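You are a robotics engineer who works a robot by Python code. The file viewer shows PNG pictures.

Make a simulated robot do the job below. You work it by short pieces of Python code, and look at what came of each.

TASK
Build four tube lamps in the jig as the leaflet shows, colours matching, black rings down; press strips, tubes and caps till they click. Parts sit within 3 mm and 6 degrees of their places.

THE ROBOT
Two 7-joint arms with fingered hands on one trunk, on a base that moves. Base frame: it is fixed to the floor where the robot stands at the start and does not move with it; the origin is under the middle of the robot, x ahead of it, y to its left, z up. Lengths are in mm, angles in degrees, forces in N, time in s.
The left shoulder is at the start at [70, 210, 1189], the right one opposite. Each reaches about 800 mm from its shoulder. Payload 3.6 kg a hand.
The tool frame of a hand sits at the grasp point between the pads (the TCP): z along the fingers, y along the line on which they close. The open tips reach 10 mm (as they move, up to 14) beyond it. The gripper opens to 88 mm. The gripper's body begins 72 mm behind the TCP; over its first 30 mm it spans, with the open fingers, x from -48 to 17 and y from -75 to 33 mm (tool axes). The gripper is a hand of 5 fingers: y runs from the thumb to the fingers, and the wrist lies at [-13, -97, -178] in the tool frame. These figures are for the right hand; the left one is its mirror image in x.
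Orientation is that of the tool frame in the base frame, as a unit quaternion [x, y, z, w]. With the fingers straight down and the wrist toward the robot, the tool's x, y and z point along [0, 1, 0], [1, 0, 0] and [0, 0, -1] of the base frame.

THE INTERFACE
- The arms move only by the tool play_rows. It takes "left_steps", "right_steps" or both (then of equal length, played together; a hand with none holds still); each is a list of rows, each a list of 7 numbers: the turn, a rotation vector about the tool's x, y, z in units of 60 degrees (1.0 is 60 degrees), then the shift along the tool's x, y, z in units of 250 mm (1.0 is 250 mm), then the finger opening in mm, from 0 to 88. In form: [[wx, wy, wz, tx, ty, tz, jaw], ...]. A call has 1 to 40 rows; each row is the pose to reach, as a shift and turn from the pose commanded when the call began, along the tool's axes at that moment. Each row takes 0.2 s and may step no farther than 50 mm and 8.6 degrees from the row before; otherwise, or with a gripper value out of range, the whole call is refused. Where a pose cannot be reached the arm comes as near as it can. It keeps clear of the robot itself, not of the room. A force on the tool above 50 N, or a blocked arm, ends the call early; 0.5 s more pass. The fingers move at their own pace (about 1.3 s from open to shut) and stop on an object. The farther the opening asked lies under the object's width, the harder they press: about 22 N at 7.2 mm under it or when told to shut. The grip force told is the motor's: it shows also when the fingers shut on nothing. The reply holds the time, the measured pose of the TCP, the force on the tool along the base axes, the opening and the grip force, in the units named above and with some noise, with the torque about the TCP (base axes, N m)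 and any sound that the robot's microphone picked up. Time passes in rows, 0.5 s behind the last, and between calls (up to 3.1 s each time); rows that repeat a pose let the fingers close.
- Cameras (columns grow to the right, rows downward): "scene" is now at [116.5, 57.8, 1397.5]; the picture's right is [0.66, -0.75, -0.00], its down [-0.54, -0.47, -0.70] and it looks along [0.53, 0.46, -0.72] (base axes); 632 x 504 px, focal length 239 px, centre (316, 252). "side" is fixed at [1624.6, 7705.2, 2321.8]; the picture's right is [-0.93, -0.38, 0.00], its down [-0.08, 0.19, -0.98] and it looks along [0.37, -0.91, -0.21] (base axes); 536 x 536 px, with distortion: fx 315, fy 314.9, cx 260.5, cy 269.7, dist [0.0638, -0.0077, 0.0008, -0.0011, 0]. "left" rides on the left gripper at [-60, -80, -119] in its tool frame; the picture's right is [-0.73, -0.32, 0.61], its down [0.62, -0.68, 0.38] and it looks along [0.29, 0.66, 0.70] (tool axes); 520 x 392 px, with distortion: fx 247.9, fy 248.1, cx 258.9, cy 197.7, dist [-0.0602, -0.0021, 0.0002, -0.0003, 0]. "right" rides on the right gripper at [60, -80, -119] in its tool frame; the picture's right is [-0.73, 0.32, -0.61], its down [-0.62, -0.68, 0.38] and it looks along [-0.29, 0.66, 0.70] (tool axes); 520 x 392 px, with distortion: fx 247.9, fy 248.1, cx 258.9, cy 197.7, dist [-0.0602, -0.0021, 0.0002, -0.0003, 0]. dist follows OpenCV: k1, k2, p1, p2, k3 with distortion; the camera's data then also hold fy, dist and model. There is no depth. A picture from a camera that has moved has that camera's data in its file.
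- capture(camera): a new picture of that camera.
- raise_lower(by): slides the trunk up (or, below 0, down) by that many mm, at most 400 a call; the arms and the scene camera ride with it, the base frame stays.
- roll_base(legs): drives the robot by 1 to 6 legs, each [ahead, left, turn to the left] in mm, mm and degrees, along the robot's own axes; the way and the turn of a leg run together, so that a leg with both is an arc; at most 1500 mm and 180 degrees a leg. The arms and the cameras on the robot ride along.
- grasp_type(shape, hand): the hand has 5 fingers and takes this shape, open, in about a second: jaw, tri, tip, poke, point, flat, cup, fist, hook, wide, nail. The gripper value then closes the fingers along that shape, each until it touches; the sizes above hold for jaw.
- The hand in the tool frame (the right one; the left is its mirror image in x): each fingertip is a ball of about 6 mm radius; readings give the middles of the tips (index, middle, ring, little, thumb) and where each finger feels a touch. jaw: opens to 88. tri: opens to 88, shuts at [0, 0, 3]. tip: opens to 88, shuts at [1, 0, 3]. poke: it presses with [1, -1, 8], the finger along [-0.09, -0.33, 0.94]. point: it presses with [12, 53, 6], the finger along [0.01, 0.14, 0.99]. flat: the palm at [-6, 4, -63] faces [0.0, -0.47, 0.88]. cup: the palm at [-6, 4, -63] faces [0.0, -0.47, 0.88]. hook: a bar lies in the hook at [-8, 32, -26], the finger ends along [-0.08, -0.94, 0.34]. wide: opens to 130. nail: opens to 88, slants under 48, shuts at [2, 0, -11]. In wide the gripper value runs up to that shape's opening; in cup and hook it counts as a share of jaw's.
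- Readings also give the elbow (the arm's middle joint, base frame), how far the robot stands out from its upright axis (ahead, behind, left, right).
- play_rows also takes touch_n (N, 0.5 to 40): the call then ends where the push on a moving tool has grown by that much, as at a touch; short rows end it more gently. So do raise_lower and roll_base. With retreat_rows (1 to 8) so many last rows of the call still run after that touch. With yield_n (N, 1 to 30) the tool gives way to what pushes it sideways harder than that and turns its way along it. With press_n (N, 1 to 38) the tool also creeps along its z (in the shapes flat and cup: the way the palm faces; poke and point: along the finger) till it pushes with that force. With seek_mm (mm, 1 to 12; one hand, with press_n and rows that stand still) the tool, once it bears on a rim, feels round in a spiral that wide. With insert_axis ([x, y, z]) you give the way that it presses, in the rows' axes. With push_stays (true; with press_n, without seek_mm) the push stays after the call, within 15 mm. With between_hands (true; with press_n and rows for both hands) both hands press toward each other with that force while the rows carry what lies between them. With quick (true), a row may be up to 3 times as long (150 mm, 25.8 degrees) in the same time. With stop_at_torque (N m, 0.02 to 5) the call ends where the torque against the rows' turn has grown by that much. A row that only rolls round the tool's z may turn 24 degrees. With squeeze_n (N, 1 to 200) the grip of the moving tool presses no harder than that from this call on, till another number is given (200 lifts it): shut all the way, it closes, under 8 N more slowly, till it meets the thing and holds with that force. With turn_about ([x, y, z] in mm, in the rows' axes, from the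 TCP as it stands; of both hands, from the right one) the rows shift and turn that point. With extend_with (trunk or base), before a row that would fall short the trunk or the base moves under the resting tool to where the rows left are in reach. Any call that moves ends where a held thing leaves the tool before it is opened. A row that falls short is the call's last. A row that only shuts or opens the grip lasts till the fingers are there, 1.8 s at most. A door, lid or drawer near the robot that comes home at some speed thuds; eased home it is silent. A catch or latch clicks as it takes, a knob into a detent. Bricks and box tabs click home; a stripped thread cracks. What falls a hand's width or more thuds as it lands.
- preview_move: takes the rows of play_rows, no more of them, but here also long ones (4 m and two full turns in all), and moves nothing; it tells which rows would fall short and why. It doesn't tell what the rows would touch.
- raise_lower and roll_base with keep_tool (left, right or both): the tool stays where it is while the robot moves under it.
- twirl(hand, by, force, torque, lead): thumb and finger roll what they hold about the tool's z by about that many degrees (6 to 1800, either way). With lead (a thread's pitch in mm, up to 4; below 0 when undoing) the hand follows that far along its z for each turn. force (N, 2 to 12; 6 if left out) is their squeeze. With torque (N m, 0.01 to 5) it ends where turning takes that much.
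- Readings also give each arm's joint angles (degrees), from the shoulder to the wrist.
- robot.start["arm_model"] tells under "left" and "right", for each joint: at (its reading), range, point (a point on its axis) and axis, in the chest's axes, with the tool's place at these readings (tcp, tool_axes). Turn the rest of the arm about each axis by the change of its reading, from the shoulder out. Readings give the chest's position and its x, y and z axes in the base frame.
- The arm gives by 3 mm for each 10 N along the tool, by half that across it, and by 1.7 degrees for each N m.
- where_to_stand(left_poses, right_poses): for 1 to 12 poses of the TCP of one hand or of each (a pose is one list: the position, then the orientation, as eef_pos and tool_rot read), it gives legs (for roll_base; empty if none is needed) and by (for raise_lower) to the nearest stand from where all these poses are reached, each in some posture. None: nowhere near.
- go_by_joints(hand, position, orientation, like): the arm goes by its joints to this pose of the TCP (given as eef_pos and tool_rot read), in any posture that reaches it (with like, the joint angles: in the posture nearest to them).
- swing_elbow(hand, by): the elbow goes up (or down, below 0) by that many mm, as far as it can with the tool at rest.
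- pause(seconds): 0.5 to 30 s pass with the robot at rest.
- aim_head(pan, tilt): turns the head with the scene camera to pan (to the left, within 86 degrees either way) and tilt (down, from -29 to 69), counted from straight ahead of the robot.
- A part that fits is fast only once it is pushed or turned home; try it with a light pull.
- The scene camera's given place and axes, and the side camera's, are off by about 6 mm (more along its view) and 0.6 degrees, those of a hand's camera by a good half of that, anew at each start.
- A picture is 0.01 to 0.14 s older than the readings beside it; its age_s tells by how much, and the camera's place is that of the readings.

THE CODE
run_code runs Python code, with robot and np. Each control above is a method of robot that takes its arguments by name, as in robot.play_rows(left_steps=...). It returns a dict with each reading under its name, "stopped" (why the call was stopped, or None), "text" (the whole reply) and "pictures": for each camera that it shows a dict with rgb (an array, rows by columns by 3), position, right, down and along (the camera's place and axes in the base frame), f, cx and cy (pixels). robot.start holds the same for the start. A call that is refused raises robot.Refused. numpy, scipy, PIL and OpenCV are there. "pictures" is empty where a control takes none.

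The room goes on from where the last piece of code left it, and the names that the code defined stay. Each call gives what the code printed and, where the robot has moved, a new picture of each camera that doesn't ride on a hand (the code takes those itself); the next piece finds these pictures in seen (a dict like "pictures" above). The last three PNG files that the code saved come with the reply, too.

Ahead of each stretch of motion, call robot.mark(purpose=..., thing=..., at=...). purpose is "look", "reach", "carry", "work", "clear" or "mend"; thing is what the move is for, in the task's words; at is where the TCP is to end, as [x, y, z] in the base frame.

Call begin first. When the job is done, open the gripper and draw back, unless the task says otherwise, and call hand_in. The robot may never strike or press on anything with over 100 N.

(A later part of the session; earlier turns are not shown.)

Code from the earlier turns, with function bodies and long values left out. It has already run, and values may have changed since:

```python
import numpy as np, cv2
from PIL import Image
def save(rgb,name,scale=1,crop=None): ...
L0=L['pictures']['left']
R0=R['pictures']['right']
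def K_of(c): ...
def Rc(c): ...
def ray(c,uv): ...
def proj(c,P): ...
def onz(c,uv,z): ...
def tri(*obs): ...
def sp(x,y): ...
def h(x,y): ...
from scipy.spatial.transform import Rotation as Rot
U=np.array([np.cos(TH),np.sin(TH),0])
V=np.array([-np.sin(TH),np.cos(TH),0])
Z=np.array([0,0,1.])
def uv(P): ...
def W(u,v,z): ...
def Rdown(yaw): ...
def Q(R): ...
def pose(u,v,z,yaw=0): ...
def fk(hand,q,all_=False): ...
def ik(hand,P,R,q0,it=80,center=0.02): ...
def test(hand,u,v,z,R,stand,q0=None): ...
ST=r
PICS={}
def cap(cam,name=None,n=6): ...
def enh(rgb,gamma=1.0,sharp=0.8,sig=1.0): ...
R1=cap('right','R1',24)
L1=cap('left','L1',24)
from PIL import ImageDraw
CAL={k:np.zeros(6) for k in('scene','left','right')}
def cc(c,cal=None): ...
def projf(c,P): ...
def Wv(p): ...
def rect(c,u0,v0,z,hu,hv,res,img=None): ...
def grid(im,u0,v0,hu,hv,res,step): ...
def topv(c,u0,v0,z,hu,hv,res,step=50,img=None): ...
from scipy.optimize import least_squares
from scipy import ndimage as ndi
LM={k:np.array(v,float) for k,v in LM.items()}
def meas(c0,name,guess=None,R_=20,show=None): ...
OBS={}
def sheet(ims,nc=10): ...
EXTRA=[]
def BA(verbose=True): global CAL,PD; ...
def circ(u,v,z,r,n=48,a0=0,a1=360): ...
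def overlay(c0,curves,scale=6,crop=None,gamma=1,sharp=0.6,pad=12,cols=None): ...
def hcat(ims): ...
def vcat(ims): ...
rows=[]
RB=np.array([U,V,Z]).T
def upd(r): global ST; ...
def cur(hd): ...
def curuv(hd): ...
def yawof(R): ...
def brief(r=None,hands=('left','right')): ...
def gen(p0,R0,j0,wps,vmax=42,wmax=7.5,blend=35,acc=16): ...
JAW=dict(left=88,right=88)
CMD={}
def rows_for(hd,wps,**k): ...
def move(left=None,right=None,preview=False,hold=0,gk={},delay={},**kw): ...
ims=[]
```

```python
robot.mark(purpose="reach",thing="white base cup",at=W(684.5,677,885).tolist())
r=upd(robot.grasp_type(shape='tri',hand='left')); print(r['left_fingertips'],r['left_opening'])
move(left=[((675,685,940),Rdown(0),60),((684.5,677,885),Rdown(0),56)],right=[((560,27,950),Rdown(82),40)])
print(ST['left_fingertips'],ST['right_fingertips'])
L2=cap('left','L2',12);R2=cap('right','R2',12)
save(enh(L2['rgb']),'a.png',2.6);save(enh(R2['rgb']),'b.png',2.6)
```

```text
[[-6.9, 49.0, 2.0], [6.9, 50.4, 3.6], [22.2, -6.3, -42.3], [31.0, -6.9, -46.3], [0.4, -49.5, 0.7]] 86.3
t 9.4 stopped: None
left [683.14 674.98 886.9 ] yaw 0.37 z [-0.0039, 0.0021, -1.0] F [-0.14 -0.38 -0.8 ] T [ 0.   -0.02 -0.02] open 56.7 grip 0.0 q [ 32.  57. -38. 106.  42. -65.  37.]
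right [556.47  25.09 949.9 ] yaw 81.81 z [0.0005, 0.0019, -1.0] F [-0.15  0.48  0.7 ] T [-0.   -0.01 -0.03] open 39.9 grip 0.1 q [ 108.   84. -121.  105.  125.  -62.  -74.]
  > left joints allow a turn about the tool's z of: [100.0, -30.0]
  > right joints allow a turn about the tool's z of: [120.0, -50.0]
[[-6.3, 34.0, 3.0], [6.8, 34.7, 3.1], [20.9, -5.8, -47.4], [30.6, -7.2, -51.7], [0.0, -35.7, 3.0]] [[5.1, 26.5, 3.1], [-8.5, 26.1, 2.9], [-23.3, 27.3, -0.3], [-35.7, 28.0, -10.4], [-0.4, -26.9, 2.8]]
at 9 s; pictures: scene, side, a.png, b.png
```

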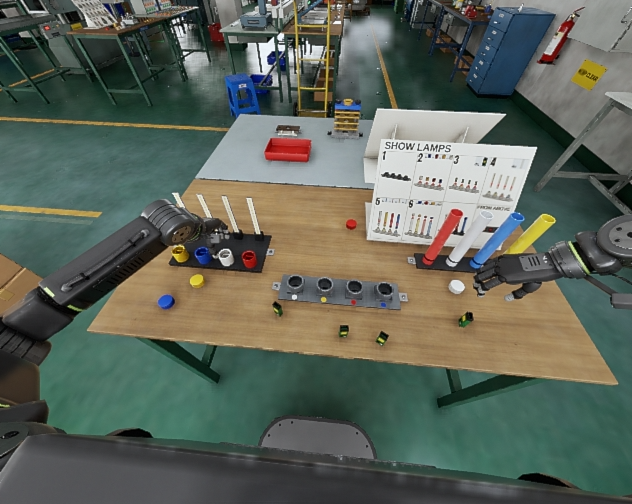

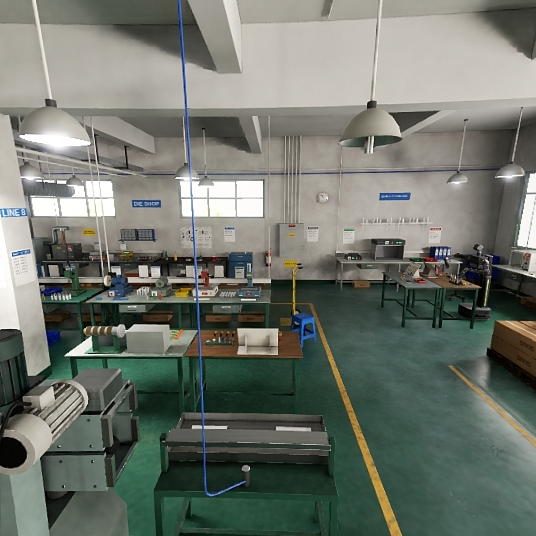

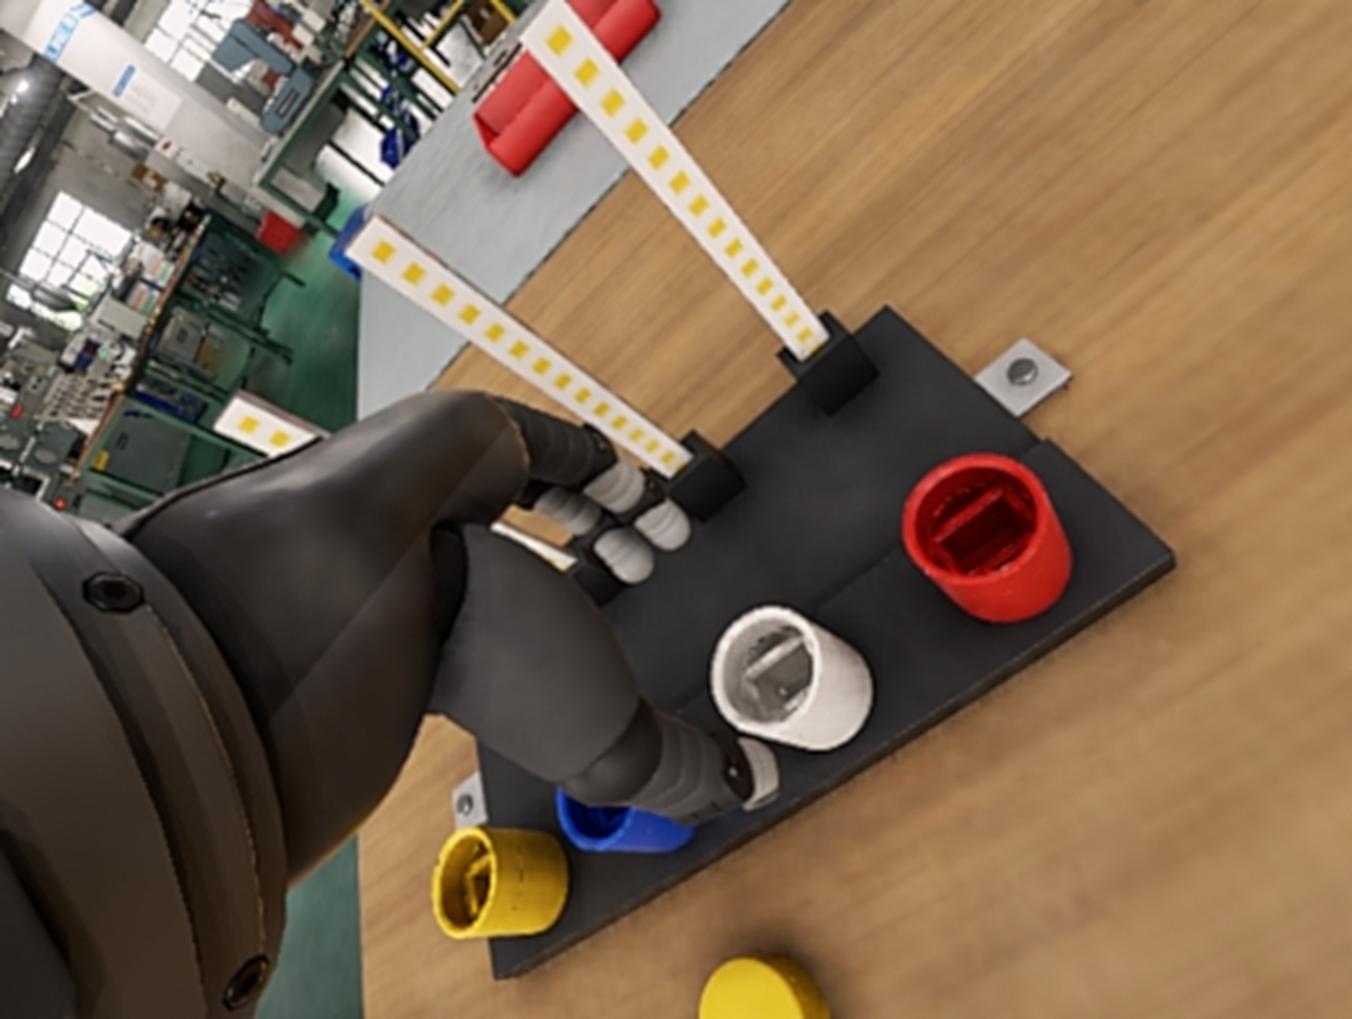

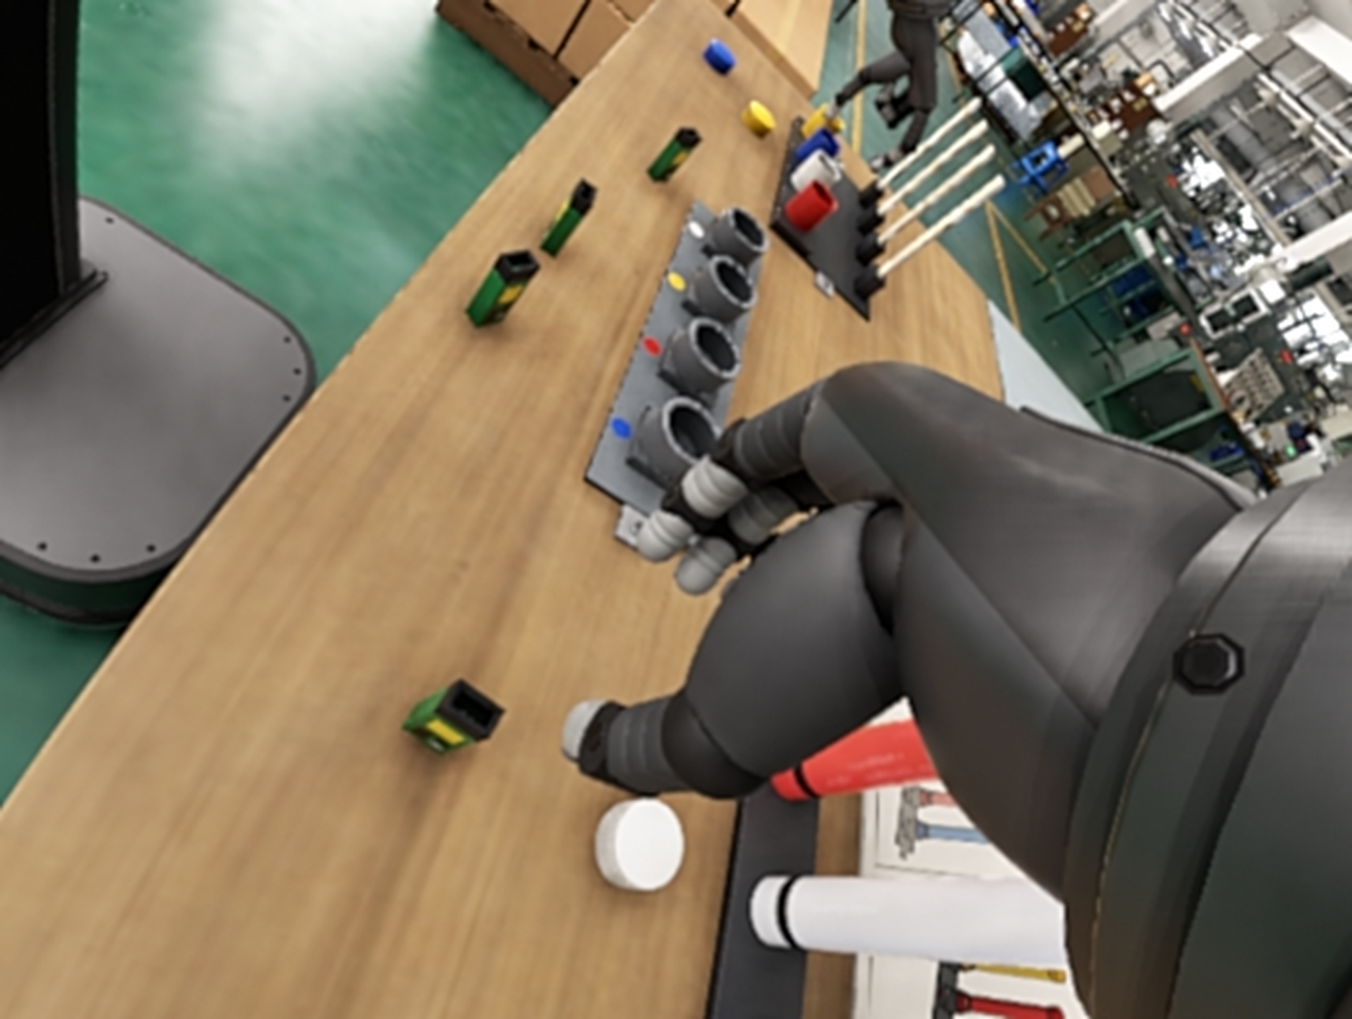

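```python
def samp(img,p):
    return cv2.remap(np.asarray(img,np.float32),p[...,0].astype(np.float32),p[...,1].astype(np.float32),cv2.INTER_CUBIC,borderMode=cv2.BORDER_REPLICATE)
def find_edges(c0,px,nrm,rng=2.5,feat=None,pol=0):
    ts=np.arange(-rng-1,rng+1.01,0.25); P=px[:,None]+ts[None,:,None]*nrm[:,None]
    img=c0['rgb'] if feat is None else feat(c0['rgb'].astype(np.float32))
    pr=samp(img,P); pr=ndi.gaussian_filter1d(pr,1.5,axis=1); g=np.gradient(pr,axis=1)*4
    g=np.linalg.norm(g,axis=-1) if g.ndim==3 else (np.abs(g) if pol==0 else np.maximum(g*pol,0))
    gm=g*(np.abs(ts)<=rng); i=np.clip(gm.argmax(1),1,len(ts)-2); k=np.arange(len(px))
    a,b,d=g[k,i-1],g[k,i],g[k,i+1]; o=np.clip(0.5*(a-d)/(a-2*b+d-1e-9),-1,1)
    t=ts[i]+o*.25; H,Wd=c0['rgb'].shape[:2]
    ok=(b>=a)&(b>=d)&(px[:,0]>3)&(px[:,0]<Wd-4)&(px[:,1]>3)&(px[:,1]<H-4)
    return px+t[:,None]*nrm,b*ok
def curve_px(c,pts):
    p=projf(c,Wv(pts)); t=np.gradient(p,axis=0); t/=np.linalg.norm(t,axis=1)[:,None]+1e-9
    return p,np.c_[t[:,1],-t[:,0]]
def efit(model,x0,views,rngs=(3,2,1.2),prior=None,thr=6,verbose=True,ret=False):
    """model(x,c)-> list of (pts, opts) ; views: list of picture dicts"""
    x=np.array(x0,float); cs=[cc(c) for c in views]
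    for rng in rngs:
        M=[]
        for c in cs:
            for j,(pts,o) in enumerate(model(x,c)):
                p,n=curve_px(c,pts); e,w=find_edges(c,p,n,rng,o.get('feat'),o.get('pol',0)); m=w>o.get('thr',thr)
                if 'mask' in c: m&=samp(c['mask'],p[None])[0]<0.1
                M.append((e,n,m,o.get('w',1)))
        def f(x_):
            r=[];i=0
            for c in cs:
                for pts,o in model(x_,c):
                    e,n,m,w=M[i];i+=1; r.append((((projf(c,Wv(pts))-e)*n).sum(1))[m]*w/0.25)
            if prior is not None: r.append((x_-np.array(x0))/np.array(prior))
            return np.concatenate(r)
        s=least_squares(f,x,loss='cauchy',f_scale=1.0); x=s.x
    sd=np.sqrt(np.diag(np.linalg.pinv(s.jac.T@s.jac)))
    if verbose: print('fit',x,'sd',sd,'n',len(s.fun),'med px %.2f'%(np.median(np.abs(s.fun))*.25))
    if ret: return x,M
    return x
def cyl_curves(c,u,v,zt,zb,r,ri=None,parts='tsb',n=20):
    C=uv(c['position']); d=C[:2]-[u,v]; a=np.degrees(np.arctan2(d[1],d[0])); b=np.degrees(np.arccos(min(r/np.linalg.norm(d),1)))
    out=[]
    if 't' in parts: out.append((circ(u,v,zt,r,n,a+b+5,a+360-b-5),{}))
    if 'f' in parts: out.append((circ(u,v,zt,r,n,a-b+15,a+b-15),{'thr':3}))
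    if 's' in parts:
        for s_ in(1,-1):
            t=np.radians(a+s_*b); out.append((np.c_[np.full(n//2,u+r*np.cos(t)),np.full(n//2,v+r*np.sin(t)),np.linspace(zb+1,zt-1,n//2)],{}))
    if 'b' in parts: out.append((circ(u,v,zb,r,n,a-b+5,a+b-5),{}))
    if ri: out.append((circ(u,v,zt,ri,2*n,0,350),{'thr':4}))
    return out
for n,l in dict(L2='cR',R2='dW dY dR dB').items():
    sh=[]
    for k in l.split():
        px,p=meas(PICS[n],k,show=sh); OBS[(n,k)]=px; print(n,k,p-LM[k])
BA()
cupm=lambda x,c: cyl_curves(c,x[0],x[1],x[2],x[3],x[4],x[5])
CUP={};ims=[]
for k,v0,vs in(('R',607,'L2 L1 R1 L0'),('W',677,'L2 L1'),('B',747,'L1 S1'),('Y',817,'L2 L1')):
    x=efit(cupm,[684.5,v0,845.5,812,18,15],[PICS[n] for n in vs.split()]); CUP[k]=x
    ims.append(overlay(L2,[p for p,o in cupm(x,cc(L2))],6))
save(hcat(ims),'a.png')
```

```text
L2 cR [-1.01 -1.08  0.  ]
R2 dW [-4.27 -1.06  0.  ]
R2 dY [-4.17 -1.57  0.  ]
R2 dR [-4.51 -2.34  0.  ]
R2 dB [-4.63 -2.76  0.  ]
cost 10.053208684392775 161
scene [-0.89  0.24 -0.16 -0.79  2.12  7.36] [0.25 0.14 0.11 1.88 3.23 2.18]
left [ 0.1   0.23  0.04  1.49 -1.63 -2.44] [0.11 0.11 0.08 1.56 1.26 1.77]
right [-0.36  0.12  0.55  3.28  1.35  2.38] [0.1  0.14 0.1  1.79 1.22 1.8 ]
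dW [587.28 458.46 803.84] [0.74 0.77 2.28]
dY [587.38 378.59 803.84] [0.7  0.7  2.28]
dR [587.48 298.71 803.84] [0.67 0.65 2.28]
dB [587.58 218.83 803.84] [0.67 0.63 2.28]
jL [617.89 514.52 802.42] [0.94 0.77 2.34]
jR [618.   162.8  802.42] [0.91 0.8  2.34]
cL [736.98 858.   802.42] [1.52 1.22 2.34]
cR [737.45 557.24 802.41] [1.09 0.77 2.34]
tL [746.45 120.73 802.42] [1.26 0.86 2.34]
tR [ 746.99 -180.8   802.42] [1.27 1.15 2.34]
L0 [-0.    0.01  0.    0.07 -0.02 -0.05] dW(0.0,0.1) dR(0.1,-0.1) dB(-0.0,-0.0) jL(-0.0,-0.1) jR(0.0,-0.0) cR(-0.2,-0.0) tL(0.1,0.1) tR(0.0,0.0)
L1 [ 0.01  0.   -0.    0.01 -0.03  0.  ] jL(-0.1,0.1) cL(-0.0,-0.0) cR(0.1,-0.2)
L2 [-0.   -0.01  0.   -0.05  0.02  0.04] cR(-0.1,0.0)
R0 [ 0.01  0.01  0.02  0.04 -0.07 -0.  ] tL(0.1,-0.1) tR(0.0,-0.0)
R1 [-0.02 -0.01  0.   -0.07  0.1  -0.  ] dW(0.1,-0.1) dY(-0.1,0.1) dR(-0.0,0.0) jL(-0.0,0.1) jR(-0.1,-0.0) cR(-0.1,0.1)
R2 [-0.    0.01 -0.    0.07 -0.01  0.02] dW(0.0,0.0) dY(-0.1,-0.0) dR(0.0,0.0) dB(0.1,-0.0)
S0 [-0.02  0.   -0.   -0.    0.04  0.01] dW(0.0,0.1) dY(0.0,0.1) dR(-0.1,-0.1) dB(0.0,0.1) jL(0.1,0.0) jR(0.1,-0.1) cR(0.1,-0.0) tL(-0.1,0.1)
S1 [ 0.01  0.    0.    0.   -0.03  0.  ] dW(-0.0,-0.0) dY(-0.0,0.1) dR(0.0,-0.1) dB(-0.0,0.0) jL(-0.1,-0.0) jR(0.1,-0.1) cR(0.1,0.0) tL(0.1,0.0) tR(0.0,0.1)
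fit [683.25 603.09 846.34 813.19  18.45  14.79] sd [0.07 0.04 0.15 0.25 0.05 0.05] n 379 med px 0.22
fit [684.4  672.88 845.48 810.24  18.36  18.4 ] sd [0.1  0.07 0.21 0.3  0.05 0.05] n 183 med px 0.13
fit [683.12 743.09 845.81 812.81  18.51  14.44] sd [0.27 0.11 0.43 0.64 0.12 0.09] n 189 med px 0.22
fit [684.57 813.54 844.42 810.56  18.47  14.74] sd [0.09 0.12 0.14 0.21 0.06 0.09] n 193 med px 0.20
at 9 s; pictures: a.png
```

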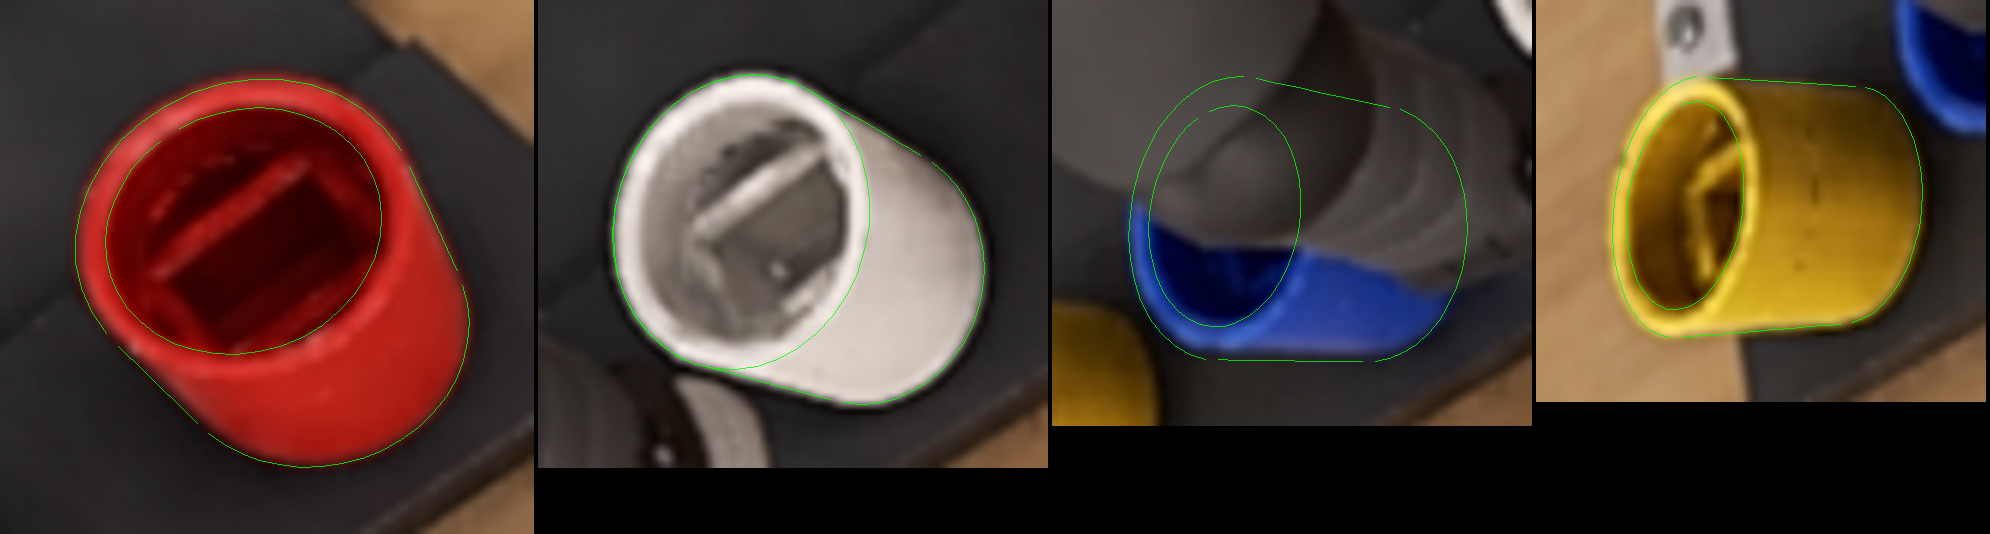

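```python
def sphere_curve(c,P,r,n=32):
    C=uv(c['position']); d=P-C; d/=np.linalg.norm(d); a=np.cross(d,[0,0,1.]); a/=np.linalg.norm(a); b=np.cross(d,a)
    t=np.linspace(0,2*np.pi,n); return P+r*(np.cos(t)[:,None]*a+np.sin(t)[:,None]*b)
def tips(hd,r=None):
    r=r or ST; R_=Rot.from_quat(r[hd+'_tool_rot']).as_matrix(); return uv(np.array(r[hd+'_eef_pos'])+np.array(r[hd+'_fingertips'])@R_.T)
L2['st']=ST;R2['st']=ST
a=overlay(L2,[sphere_curve(cc(L2),p,6) for p in tips('left')[[0,1,4]]],6)
b=overlay(R2,[sphere_curve(cc(R2),p,6) for p in tips('right')[[0,1,4]]],6)
save(hcat([a,b]),'a.png')
ims=[[topv(L2,684,v,z,22,22,0.12,5,img=enh(L2['rgb'],g,0.6)) for z in(836,840)] for v,g in((603,0.6),(673,1.5))]
save(vcat([hcat(ims[0]+[topv(R1,684,603,z,22,22,0.12,5,img=enh(R1['rgb'],.6,0.6)) for z in(836,840)]),hcat(ims[1]+[topv(L1,684,673,z,22,22,0.12,5,img=enh(L1['rgb'],1.5,0.6)) for z in(836,840)])]),'b.png')
```

```text
at 9 s; pictures: a.png, b.png
```

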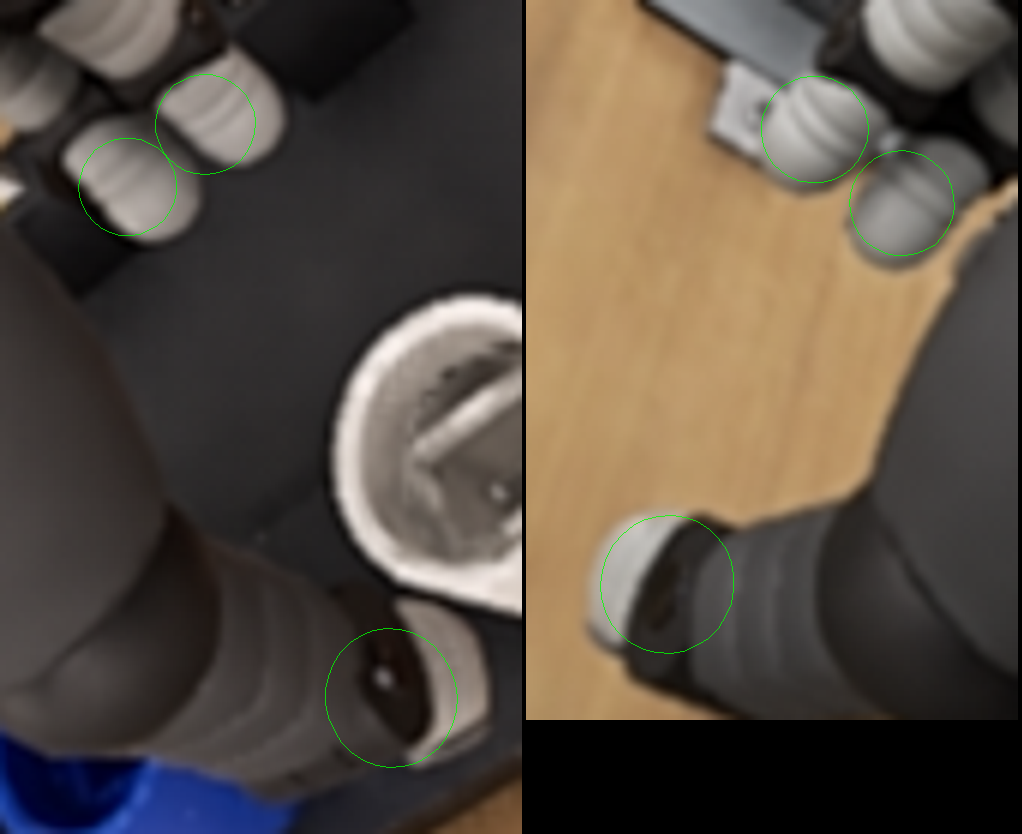

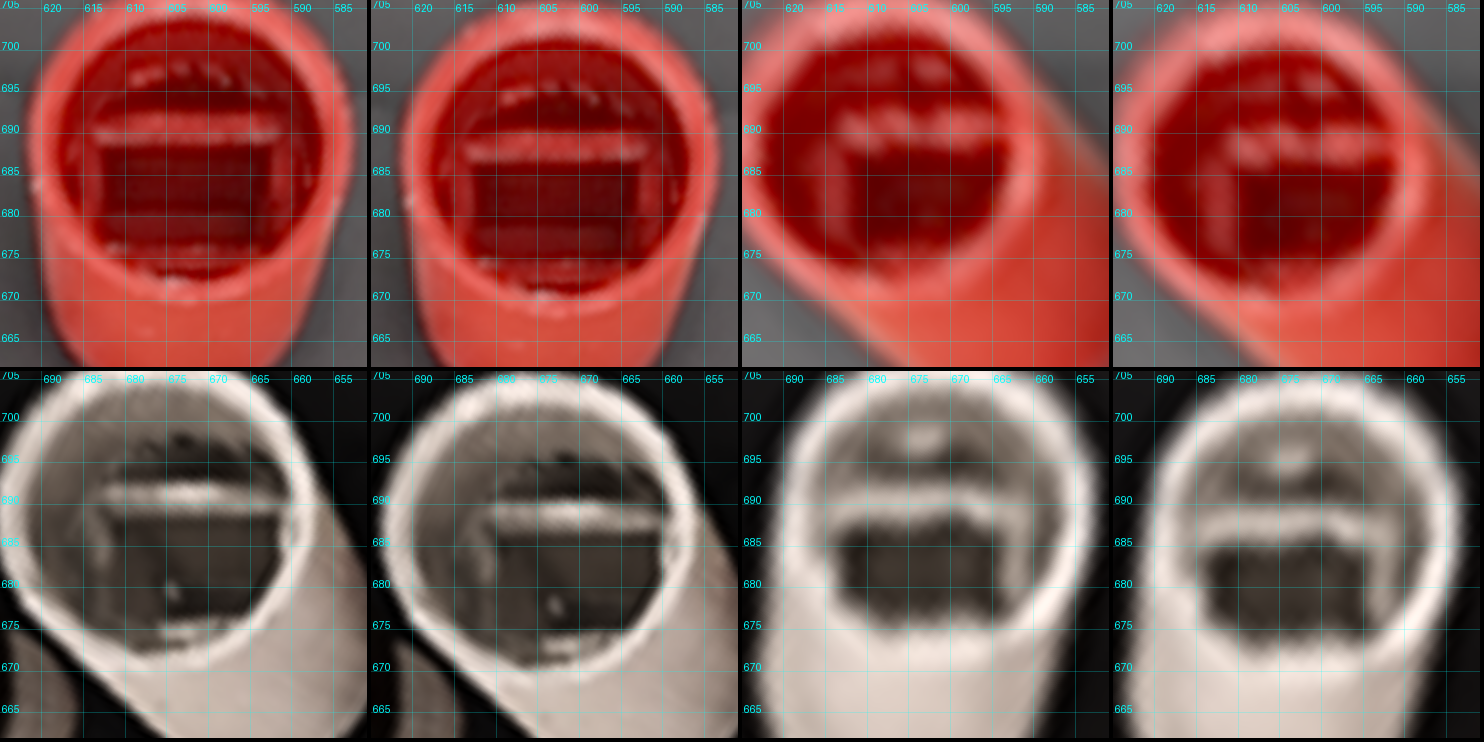

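```python
def mirror(c):
    H,Wd=c['rgb'].shape[:2]; xx,yy=np.meshgrid(np.arange(Wd,dtype=np.float32),np.arange(H,dtype=np.float32))
    return cv2.remap(np.asarray(c['rgb'],np.float32),2*c['cx']-xx,yy,cv2.INTER_CUBIC)
A=np.mean([PICS[n]['rgb'] for n in('L0','L1')],0).astype(np.float32); B=np.mean([mirror(PICS[n]) for n in('R0','R1')],0)
def gm(x):
    g=cv2.GaussianBlur(np.log(x.mean(-1).clip(0)+20),(0,0),0.8); return np.hypot(*np.gradient(g))
ga,gb=gm(A),gm(B)
MIR=[];ims=[]
for nm,(x,y),hs,dep in(('thumbtip',(293,322),17,128),('thumbnail',(283,300),14,120),('index',(240,188),14,182),('middle',(222,207),13,188),('web',(171,225),20,110),('bolt',(43,227),14,48),('bolt2',(94,376),13,45)):
    T=ga[y-hs:y+hs,x-hs:x+hs]; m=22; S_=np.pad(gb,40)[y-hs-m+40:y+hs+m+40,x-hs-m+40:x+hs+m+40]
    res=cv2.matchTemplate(cv2.resize(S_,None,fx=4,fy=4,interpolation=cv2.INTER_CUBIC),cv2.resize(T,None,fx=4,fy=4,interpolation=cv2.INTER_CUBIC),cv2.TM_CCOEFF_NORMED)
    i=np.unravel_index(res.argmax(),res.shape); d=np.array(i[::-1])/4-m; print(nm,d,res.max()); MIR.append((nm,np.array([x,y]),d,dep))
    def pt(im,c): return cv2.resize(np.clip(enh(cv2.getRectSubPix(im,(44,44),tuple(map(float,c))),0.7),0,255),None,fx=5,fy=5,interpolation=cv2.INTER_CUBIC)
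    ims.append(vcat([pt(A,(x,y)),pt(B,(x+d[0],y+d[1]))]))
save(hcat(ims),'a.png')
```

```text
thumbtip [11.    1.25] 0.8883759
thumbnail [10.75 -0.75] 0.9077737
index [ 6.75 -6.  ] 0.8854498
middle [ 5.25 -5.25] 0.71151114
web [ 7.25 -7.25] 0.9463128
bolt [16.75 19.5 ] 0.27561748
bolt2 [1.75 3.5 ] 0.6349231
at 9 s; pictures: a.png
```

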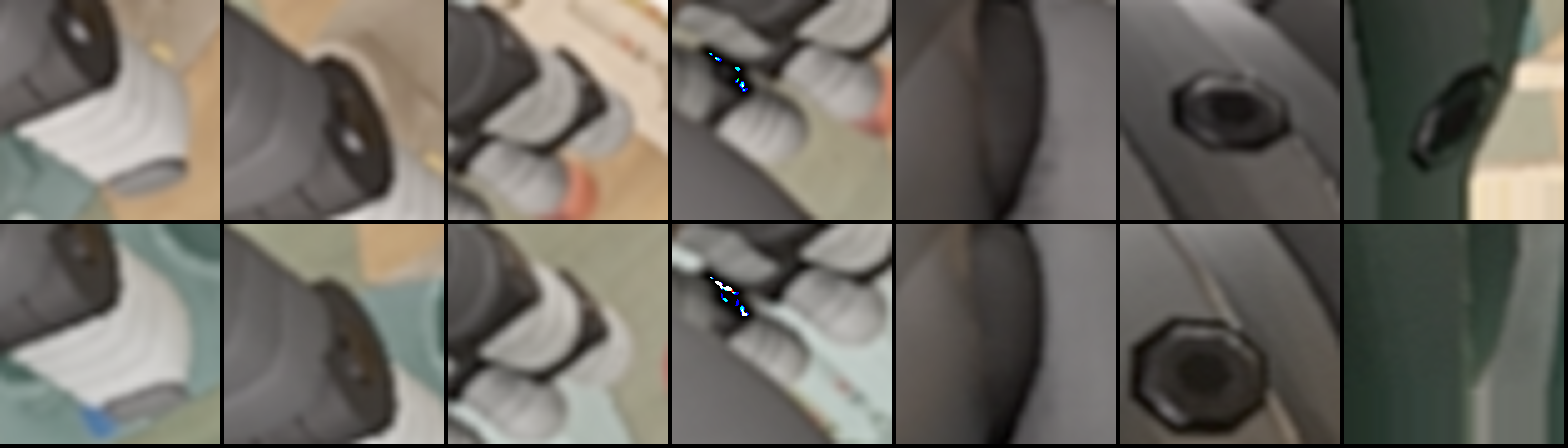

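```python
IDC=dict(L0); IDC.update(position=np.zeros(3),right=np.array([1.,0,0]),down=np.array([0,1.,0]),along=np.array([0,0,1.]))
MR=[(ray(IDC,xy)*dep,np.array([2*258.9-(xy[0]+d[0]),xy[1]+d[1]])) for nm,xy,d,dep in MIR if nm in('thumbtip','thumbnail','index','web')]
def mir_res(cal,lm,cams,sg=0.7):
    RL=Rot.from_rotvec(cal['left'][:3],degrees=True).as_matrix();RR=Rot.from_rotvec(cal['right'][:3],degrees=True).as_matrix();r=[]
    for P,px in MR:
        Pn=(RL@P+cal['left'][3:])*[-1,1,1]; r+=list((projf(IDC,RR.T@(Pn-cal['right'][3:]))-px)/sg)
    return r
print(np.array(mir_res(CAL,0,0,1)))
EXTRA[:]=[mir_res]; BA(); print(np.array(mir_res(CAL,0,0,1)))
def enh(rgb,gamma=1.0,sharp=0.8,sig=1.0):
    x=np.asarray(rgb,np.float32); x=x+sharp*(x-cv2.GaussianBlur(x,(0,0),sig)); return 255*np.clip(x/255,0,1)**gamma
cupm=lambda x,c: cyl_curves(c,x[0],x[1],x[2],x[3],x[4])
for k,v0,vs in(('R',603,'L2 L1 R1 L0'),('W',673,'L2 L1'),('B',743,'L1'),('Y',813,'L2 L1')):
    CUP[k]=efit(cupm,[684,v0,845.5,812,18.3],[PICS[n] for n in vs.split()],prior=[5,5,1,1,1])
nestm=lambda x,c:[(circ(x[0],x[1],x[2],x[3],40,0,350),{})]
NEST={}
for k,vs in(('W','L0 R1 R2'),('Y','R1 R2 S1'),('R','L0 R1 R2'),('B','L0 S1')):
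    NEST[k]=efit(nestm,[618,LM['d'+k][1],835,19],[PICS[n] for n in vs.split()],rngs=(1.5,1.2),prior=[5,5,2,1])
a=overlay(L2,[sphere_curve(cc(L2),p,6) for p in tips('left')[[0,1,4]]],6)
b=overlay(R2,[sphere_curve(cc(R2),p,6) for p in tips('right')[[0,1,4]]],6)
save(hcat([a,b]),'a.png')
```

```text
[-1.39 -4.3  -1.88 -3.34 -1.1  -0.56 -1.81 -1.71]
cost 14.377310475184258 169
scene [-0.88  0.27 -0.15 -1.65  2.39  7.28] [0.25 0.14 0.11 1.79 3.22 2.17]
left [ 0.14  0.22  0.05  1.08 -0.95 -2.87] [0.1  0.1  0.07 1.45 0.95 1.72]
right [-0.4   0.1   0.59  3.09  0.92  2.83] [0.08 0.12 0.09 1.49 0.98 1.74]
dW [587.35 458.95 803.57] [0.66 0.5  2.23]
dY [587.41 379.05 803.57] [0.62 0.44 2.23]
dR [587.46 299.15 803.57] [0.59 0.42 2.23]
dB [587.51 219.25 803.57] [0.59 0.43 2.23]
jL [617.86 514.87 802.32] [0.86 0.58 2.32]
jR [617.86 163.24 802.32] [0.84 0.67 2.32]
cL [737.16 858.69 802.32] [1.43 1.09 2.32]
cR [737.4  557.56 802.31] [0.98 0.6  2.32]
tL [746.63 120.77 802.32] [1.22 0.73 2.32]
tR [ 746.85 -180.78  802.33] [1.24 1.06 2.32]
L0 [-0.    0.03 -0.01  0.17 -0.02  0.03] dW(0.0,0.0) dR(0.1,-0.1) dB(-0.0,0.0) jL(0.1,-0.2) jR(0.0,0.1) cR(-0.1,0.0) tL(0.0,-0.0) tR(-0.0,0.1)
L1 [ 0.01 -0.01 -0.   -0.03 -0.04  0.04] jL(-0.2,0.1) cL(0.0,0.0) cR(0.1,-0.1)
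L2 [ 0.   -0.01 -0.   -0.08 -0.03  0.04] cR(-0.1,-0.0)
R0 [ 0.01  0.01  0.01  0.04 -0.03 -0.02] tL(-0.0,-0.1) tR(0.1,0.0)
R1 [-0.03 -0.03 -0.01 -0.1   0.15 -0.09] dW(0.1,-0.1) dY(-0.1,0.1) dR(0.0,0.0) jL(-0.1,0.2) jR(0.0,0.0) cR(-0.1,0.0)
R2 [ 0.01  0.02 -0.    0.13 -0.02 -0.  ] dW(0.0,-0.0) dY(-0.1,-0.0) dR(0.0,0.0) dB(0.1,0.0)
S0 [-0.02  0.   -0.   -0.    0.04  0.01] dW(0.0,0.0) dY(0.0,0.1) dR(-0.1,-0.1) dB(0.0,0.1) jL(0.1,0.0) jR(0.0,-0.1) cR(0.1,-0.0) tL(-0.1,0.1)
S1 [ 0.01  0.    0.   -0.   -0.03  0.  ] dW(0.0,-0.0) dY(-0.0,0.1) dR(0.0,-0.1) dB(-0.0,0.0) jL(-0.1,0.0) jR(0.1,-0.1) cR(0.1,0.0) tL(0.1,-0.0) tR(0.0,0.1)
[-0.09 -1.31 -0.49 -0.37 -0.07  0.56  0.53  0.82]
fit [683.1  603.25 847.48 812.56  18.13] sd [0.1  0.04 0.27 0.25 0.05] n 243 med px 0.23
fit [683.87 673.39 845.85 810.78  18.37] sd [0.12 0.08 0.26 0.32 0.06] n 125 med px 0.13
fit [683.88 743.56 846.14 811.47  18.4 ] sd [0.7  0.13 1.19 1.23 0.14] n 65 med px 0.13
fit [684.1  813.92 845.63 810.88  18.34] sd [0.09 0.14 0.18 0.21 0.06] n 124 med px 0.14
fit [618.17 459.08 835.13  17.86] sd [0.14 0.15 0.25 0.09] n 124 med px 0.20
fit [618.57 378.99 833.65  18.02] sd [0.16 0.11 0.31 0.09] n 124 med px 0.18
fit [618.28 299.47 834.59  17.94] sd [0.1  0.09 0.17 0.06] n 124 med px 0.13
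fit [618.2  219.54 834.65  17.95] sd [0.49 0.14 0.86 0.09] n 84 med px 0.11
at 9 s; pictures: a.png
```

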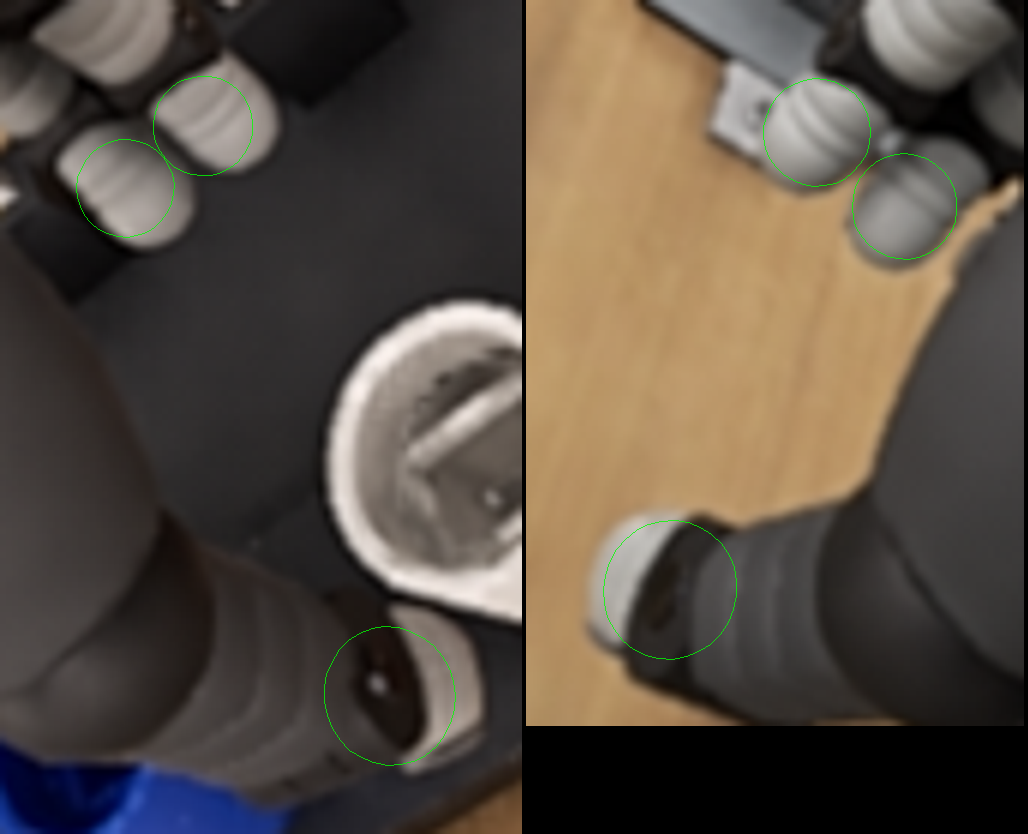

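```python
robot.mark(purpose="reach",thing="white base cup",at=W(683.9,673.4,844).tolist())
move(left=[((683.9,673.4,865),Rdown(0),52),((683.9,673.4,844),Rdown(0),52)],gk=dict(vmax=20,acc=12,blend=8))
print(tips('left'))
L3=cap('left','L3',8); L3['st']=ST
x=efit(cupm,CUP['R'],[L3],prior=[5,5,1,1,1])
save(enh(L3['rgb']),'a.png',2.6)
```

```text
t 10.8 stopped: None
left [684.49 674.59 842.7 ] yaw -0.20 z [-0.0011, 0.0016, -1.0] F [-0.84 -0.55  0.4 ] T [-0.02 -0.    0.01] open 52.1 grip 0.0 q [ 29.  55. -39. 101.  38. -60.  36.]
  > left joints allow a turn about the tool's z of: [100.0, -30.0]
[[716.76 667.99 839.25]
 [716.81 681.48 839.87]
 [678.82 695.44 890.14]
 [677.46 705.14 894.46]
 [651.79 674.71 840.14]]
fit [683.73 603.48 847.39 812.62  17.96] sd [0.43 0.06 0.62 0.8  0.11] n 65 med px 0.09
at 11 s; pictures: scene, side, a.png
```

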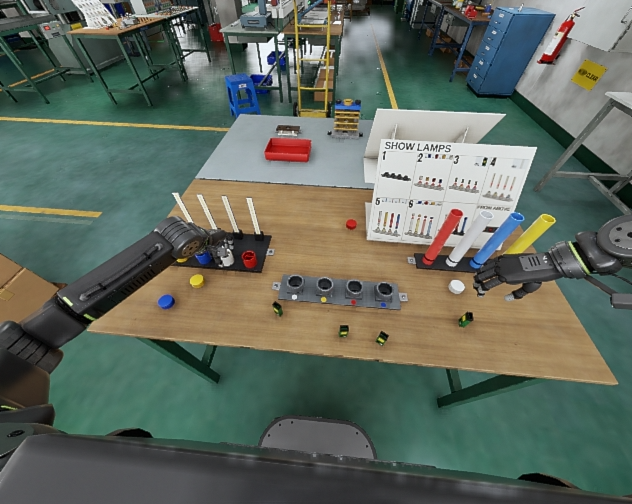

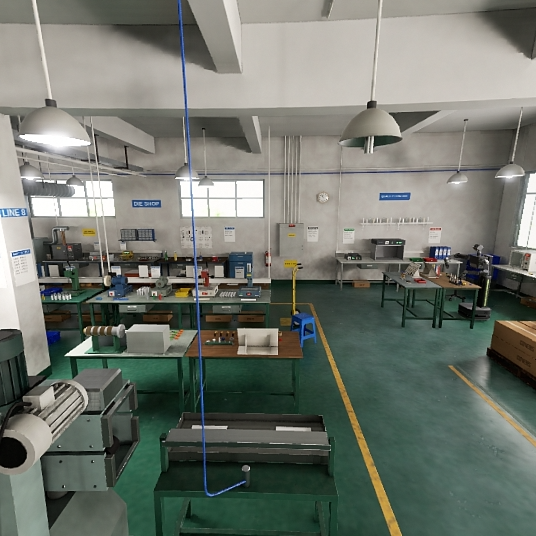

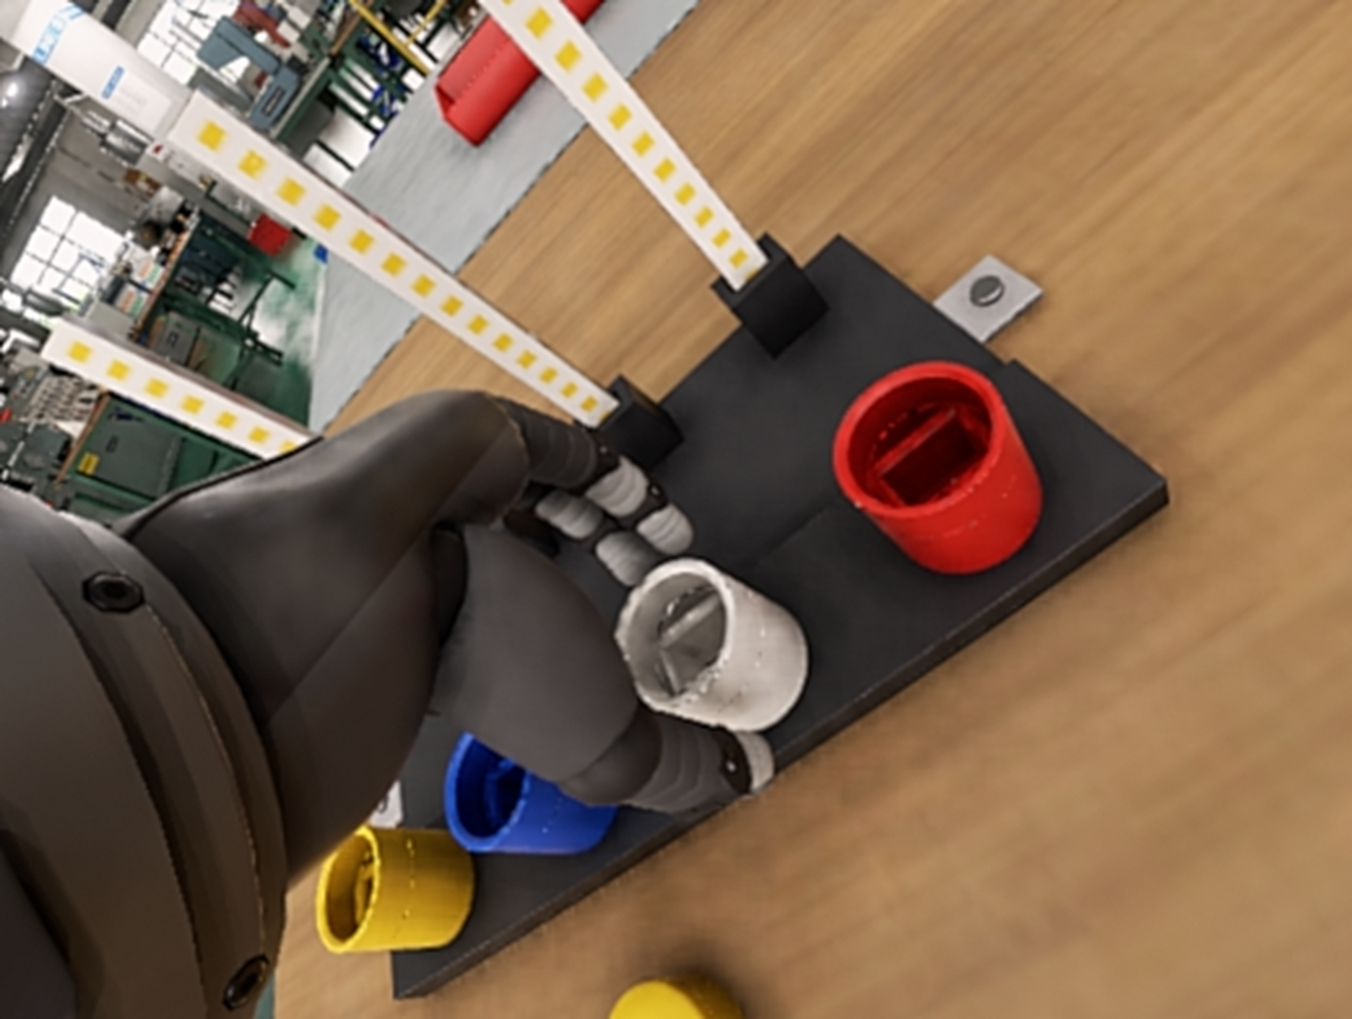

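```python
def camtool(c,r,hd):
    R_=Rot.from_quat(r[hd+'_tool_rot']).as_matrix(); return R_.T@(c['position']-np.array(r[hd+'_eef_pos'])),R_.T@Rc(c)
S1st=None
for c,r,hd in((L0,robot.start,'left'),(L2,L2['st'],'left'),(L3,L3['st'],'left'),(R0,robot.start,'right'),(R2,R2['st'],'right')):
    p,R_=camtool(c,r,hd); print(hd,p,R_.T.round(4).tolist())
c=cap('left',None,1); print(c['position'],L3['position'],c['along'],L3['along'],c['age_s'])
c=cap('right',None,1); print(c['position'],R2['position'])
print(ST['text'])
```

```text
left [ -59.37  -79.27 -119.  ] [[-0.7259, -0.3222, 0.6077], [0.6233, -0.6816, 0.3833], [0.2907, 0.657, 0.6956]]
left [ -60.85  -81.24 -118.71] [[-0.7253, -0.3236, 0.6076], [0.6255, -0.6784, 0.3854], [0.2875, 0.6596, 0.6945]]
left [ -60.38  -80.45 -118.91] [[-0.7271, -0.3231, 0.6057], [0.6226, -0.6821, 0.3836], [0.2892, 0.656, 0.6971]]
right [  59.87  -80.47 -118.3 ] [[-0.7251, 0.3256, -0.6068], [-0.6256, -0.6796, 0.383], [-0.2877, 0.6573, 0.6965]]
right [  59.03  -79.75 -117.27] [[-0.725, 0.3224, -0.6087], [-0.6242, -0.681, 0.3828], [-0.2911, 0.6575, 0.695]]
[358.8 783.2 961.6] [358.8 783.2 961.6] [ 0.52  0.49 -0.7 ] [ 0.52  0.49 -0.7 ] 0.036
[ 473.   122.7 1067. ] [ 473.1  122.7 1067. ]
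time: 10.8
left_eef_pos: [414.0, 867.3, 842.7]
left_tool_rot: [0.576, 0.818, 0.0, -0.001]
left_wrist_force: [-0.6, -0.8, 0.4]
left_wrist_torque: [-0.02, -0.01, 0.01]
left_opening: 52.1
left_grip_force: 0.0
left_shape: tri
left_fingertips: [[-6.5, 32.3, 3.4], [7.0, 32.3, 2.8], [20.9, -5.8, -47.4], [30.6, -7.2, -51.7], [0.0, -32.7, 2.6]]
left_joint angles: [28.6, 55.0, -39.3, 101.3, 38.5, -59.6, 36.0]
left_elbow: [24.4, 874.0, 1031.4]
right_eef_pos: [514.7, 213.0, 950.0]
right_tool_rot: [-0.102, 0.995, 0.001, 0.0]
right_wrist_force: [0.5, 0.1, 0.6]
right_wrist_torque: [-0.01, 0.01, -0.04]
right_opening: 39.9
right_grip_force: 0.1
right_shape: jaw
right_fingertips: [[5.1, 26.5, 3.1], [-8.5, 26.1, 2.9], [-23.3, 27.3, -0.3], [-35.7, 28.0, -10.4], [-0.4, -26.9, 2.8]]
right_joint angles: [108.5, 83.9, -121.0, 105.2, 124.9, -62.1, -73.5]
right_elbow: [312.0, -45.2, 1195.0]
left joints allow a turn about the tool's z of: [100.0, -30.0]
trunk travel left (down, up): [-725.0, 215.0]
robot x, y, heading: [13.5, 388.8, 20.4]
stands out: [600.0, 267.0, 528.0, 575.0]
chest position: [15.5, 389.4, 1189.2]
chest axes: [[0.9373, 0.3485, -0.0021], [-0.3485, 0.9373, 0.0003], [0.0021, 0.0004, 1.0]]
head pan, tilt: [5.0, 50.0]
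at 11 s; pictures: none, as the robot has not moved
```

```python
def nomi(hd):
    s=1 if hd=='right' else -1
    M=np.array([[-0.7258,0.3232*s,-0.607*s],[-0.6238*s,-0.6807,0.3836],[-0.2892*s,0.6574,0.6958]]).T
    A_,_,B_=np.linalg.svd(M); return np.array([60*s,-80,-118.7]),A_@B_
def toolof(c):
    p,M=nomi(c['cam']); R_=Rc(c)@M.T; return np.array(c['position'])-R_@p,R_
def cur(hd):
    c=robot.capture(camera=hd)['pictures'][hd]; c=dict(c,cam=hd); return toolof(c)
def brief(r=None,hands=('left','right')):
    r=r or ST
    print('t',r['time'],'stopped:',r['stopped'])
    for hd in hands:
        p,R_=cur(hd)
        print(hd,uv(p),'(rd',uv(r[hd+'_eef_pos']).round(1),') yaw %.2f'%yawof(R_),'z',(RB.T@R_[:,2]).round(4).tolist(),'F',uv(r[hd+'_wrist_force']).round(1),'T',uv(r[hd+'_wrist_torque']),'open',r[hd+'_opening'],'grip',r[hd+'_grip_force'],'q',np.round(r[hd+'_joint angles']))
    std=('time','trunk travel','robot x','stands out','chest ','head pan','left joints allow','right joints allow')+tuple(a+b for a in('left_','right_') for b in('eef','tool','wrist_force:','wrist_torque:','opening','grip_force','shape','fingertips','joint','elbow'))
    for l in r['text'].split('\n'):
        if not l.startswith(std): print('  >',l)
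def grip(hd,j,**kw):
    r=upd(robot.play_rows(**{hd+'_steps':[[0,0,0,0,0,0,j]]},**kw)); JAW[hd]=j; brief(r,[hd]); print(r[hd+'_fingertips']); return r
print(uv(cur('left')[0]))
grip('left',26,squeeze_n=12)
L4=cap('left','L4',8); L4['st']=ST
save(enh(L4['rgb']),'a.png',5,(190,150,350,330))
```

```text
[683.8  674.16 842.72]
t 12.5 stopped: None
left [683.95 675.37 842.91] (rd [684.8 673.3 843.7] ) yaw -0.14 z [-0.0037, 0.0017, -1.0] F [-1.5 -0.4  0.3] T [-0.01 -0.02 -0.02] open 30.7 grip 8.4 q [ 29.  55. -39. 101.  38. -60.  36.]
  > left_mean force: [-0.12, 0.06, 0.2]
  > left_touch: [[-5.7, 18.3, 2.6], [6.2, 18.0, 2.7], -, -, [-1.1, -17.5, 2.5]]
  > right_mean force: [-0.13, -0.25, 0.22]
[[-6.9, 22.3, 3.0], [6.6, 21.1, 3.3], [20.6, -6.1, -51.1], [29.7, -7.2, -56.0], [-0.4, -21.0, 1.8]]
at 12 s; pictures: scene, side, a.png
```

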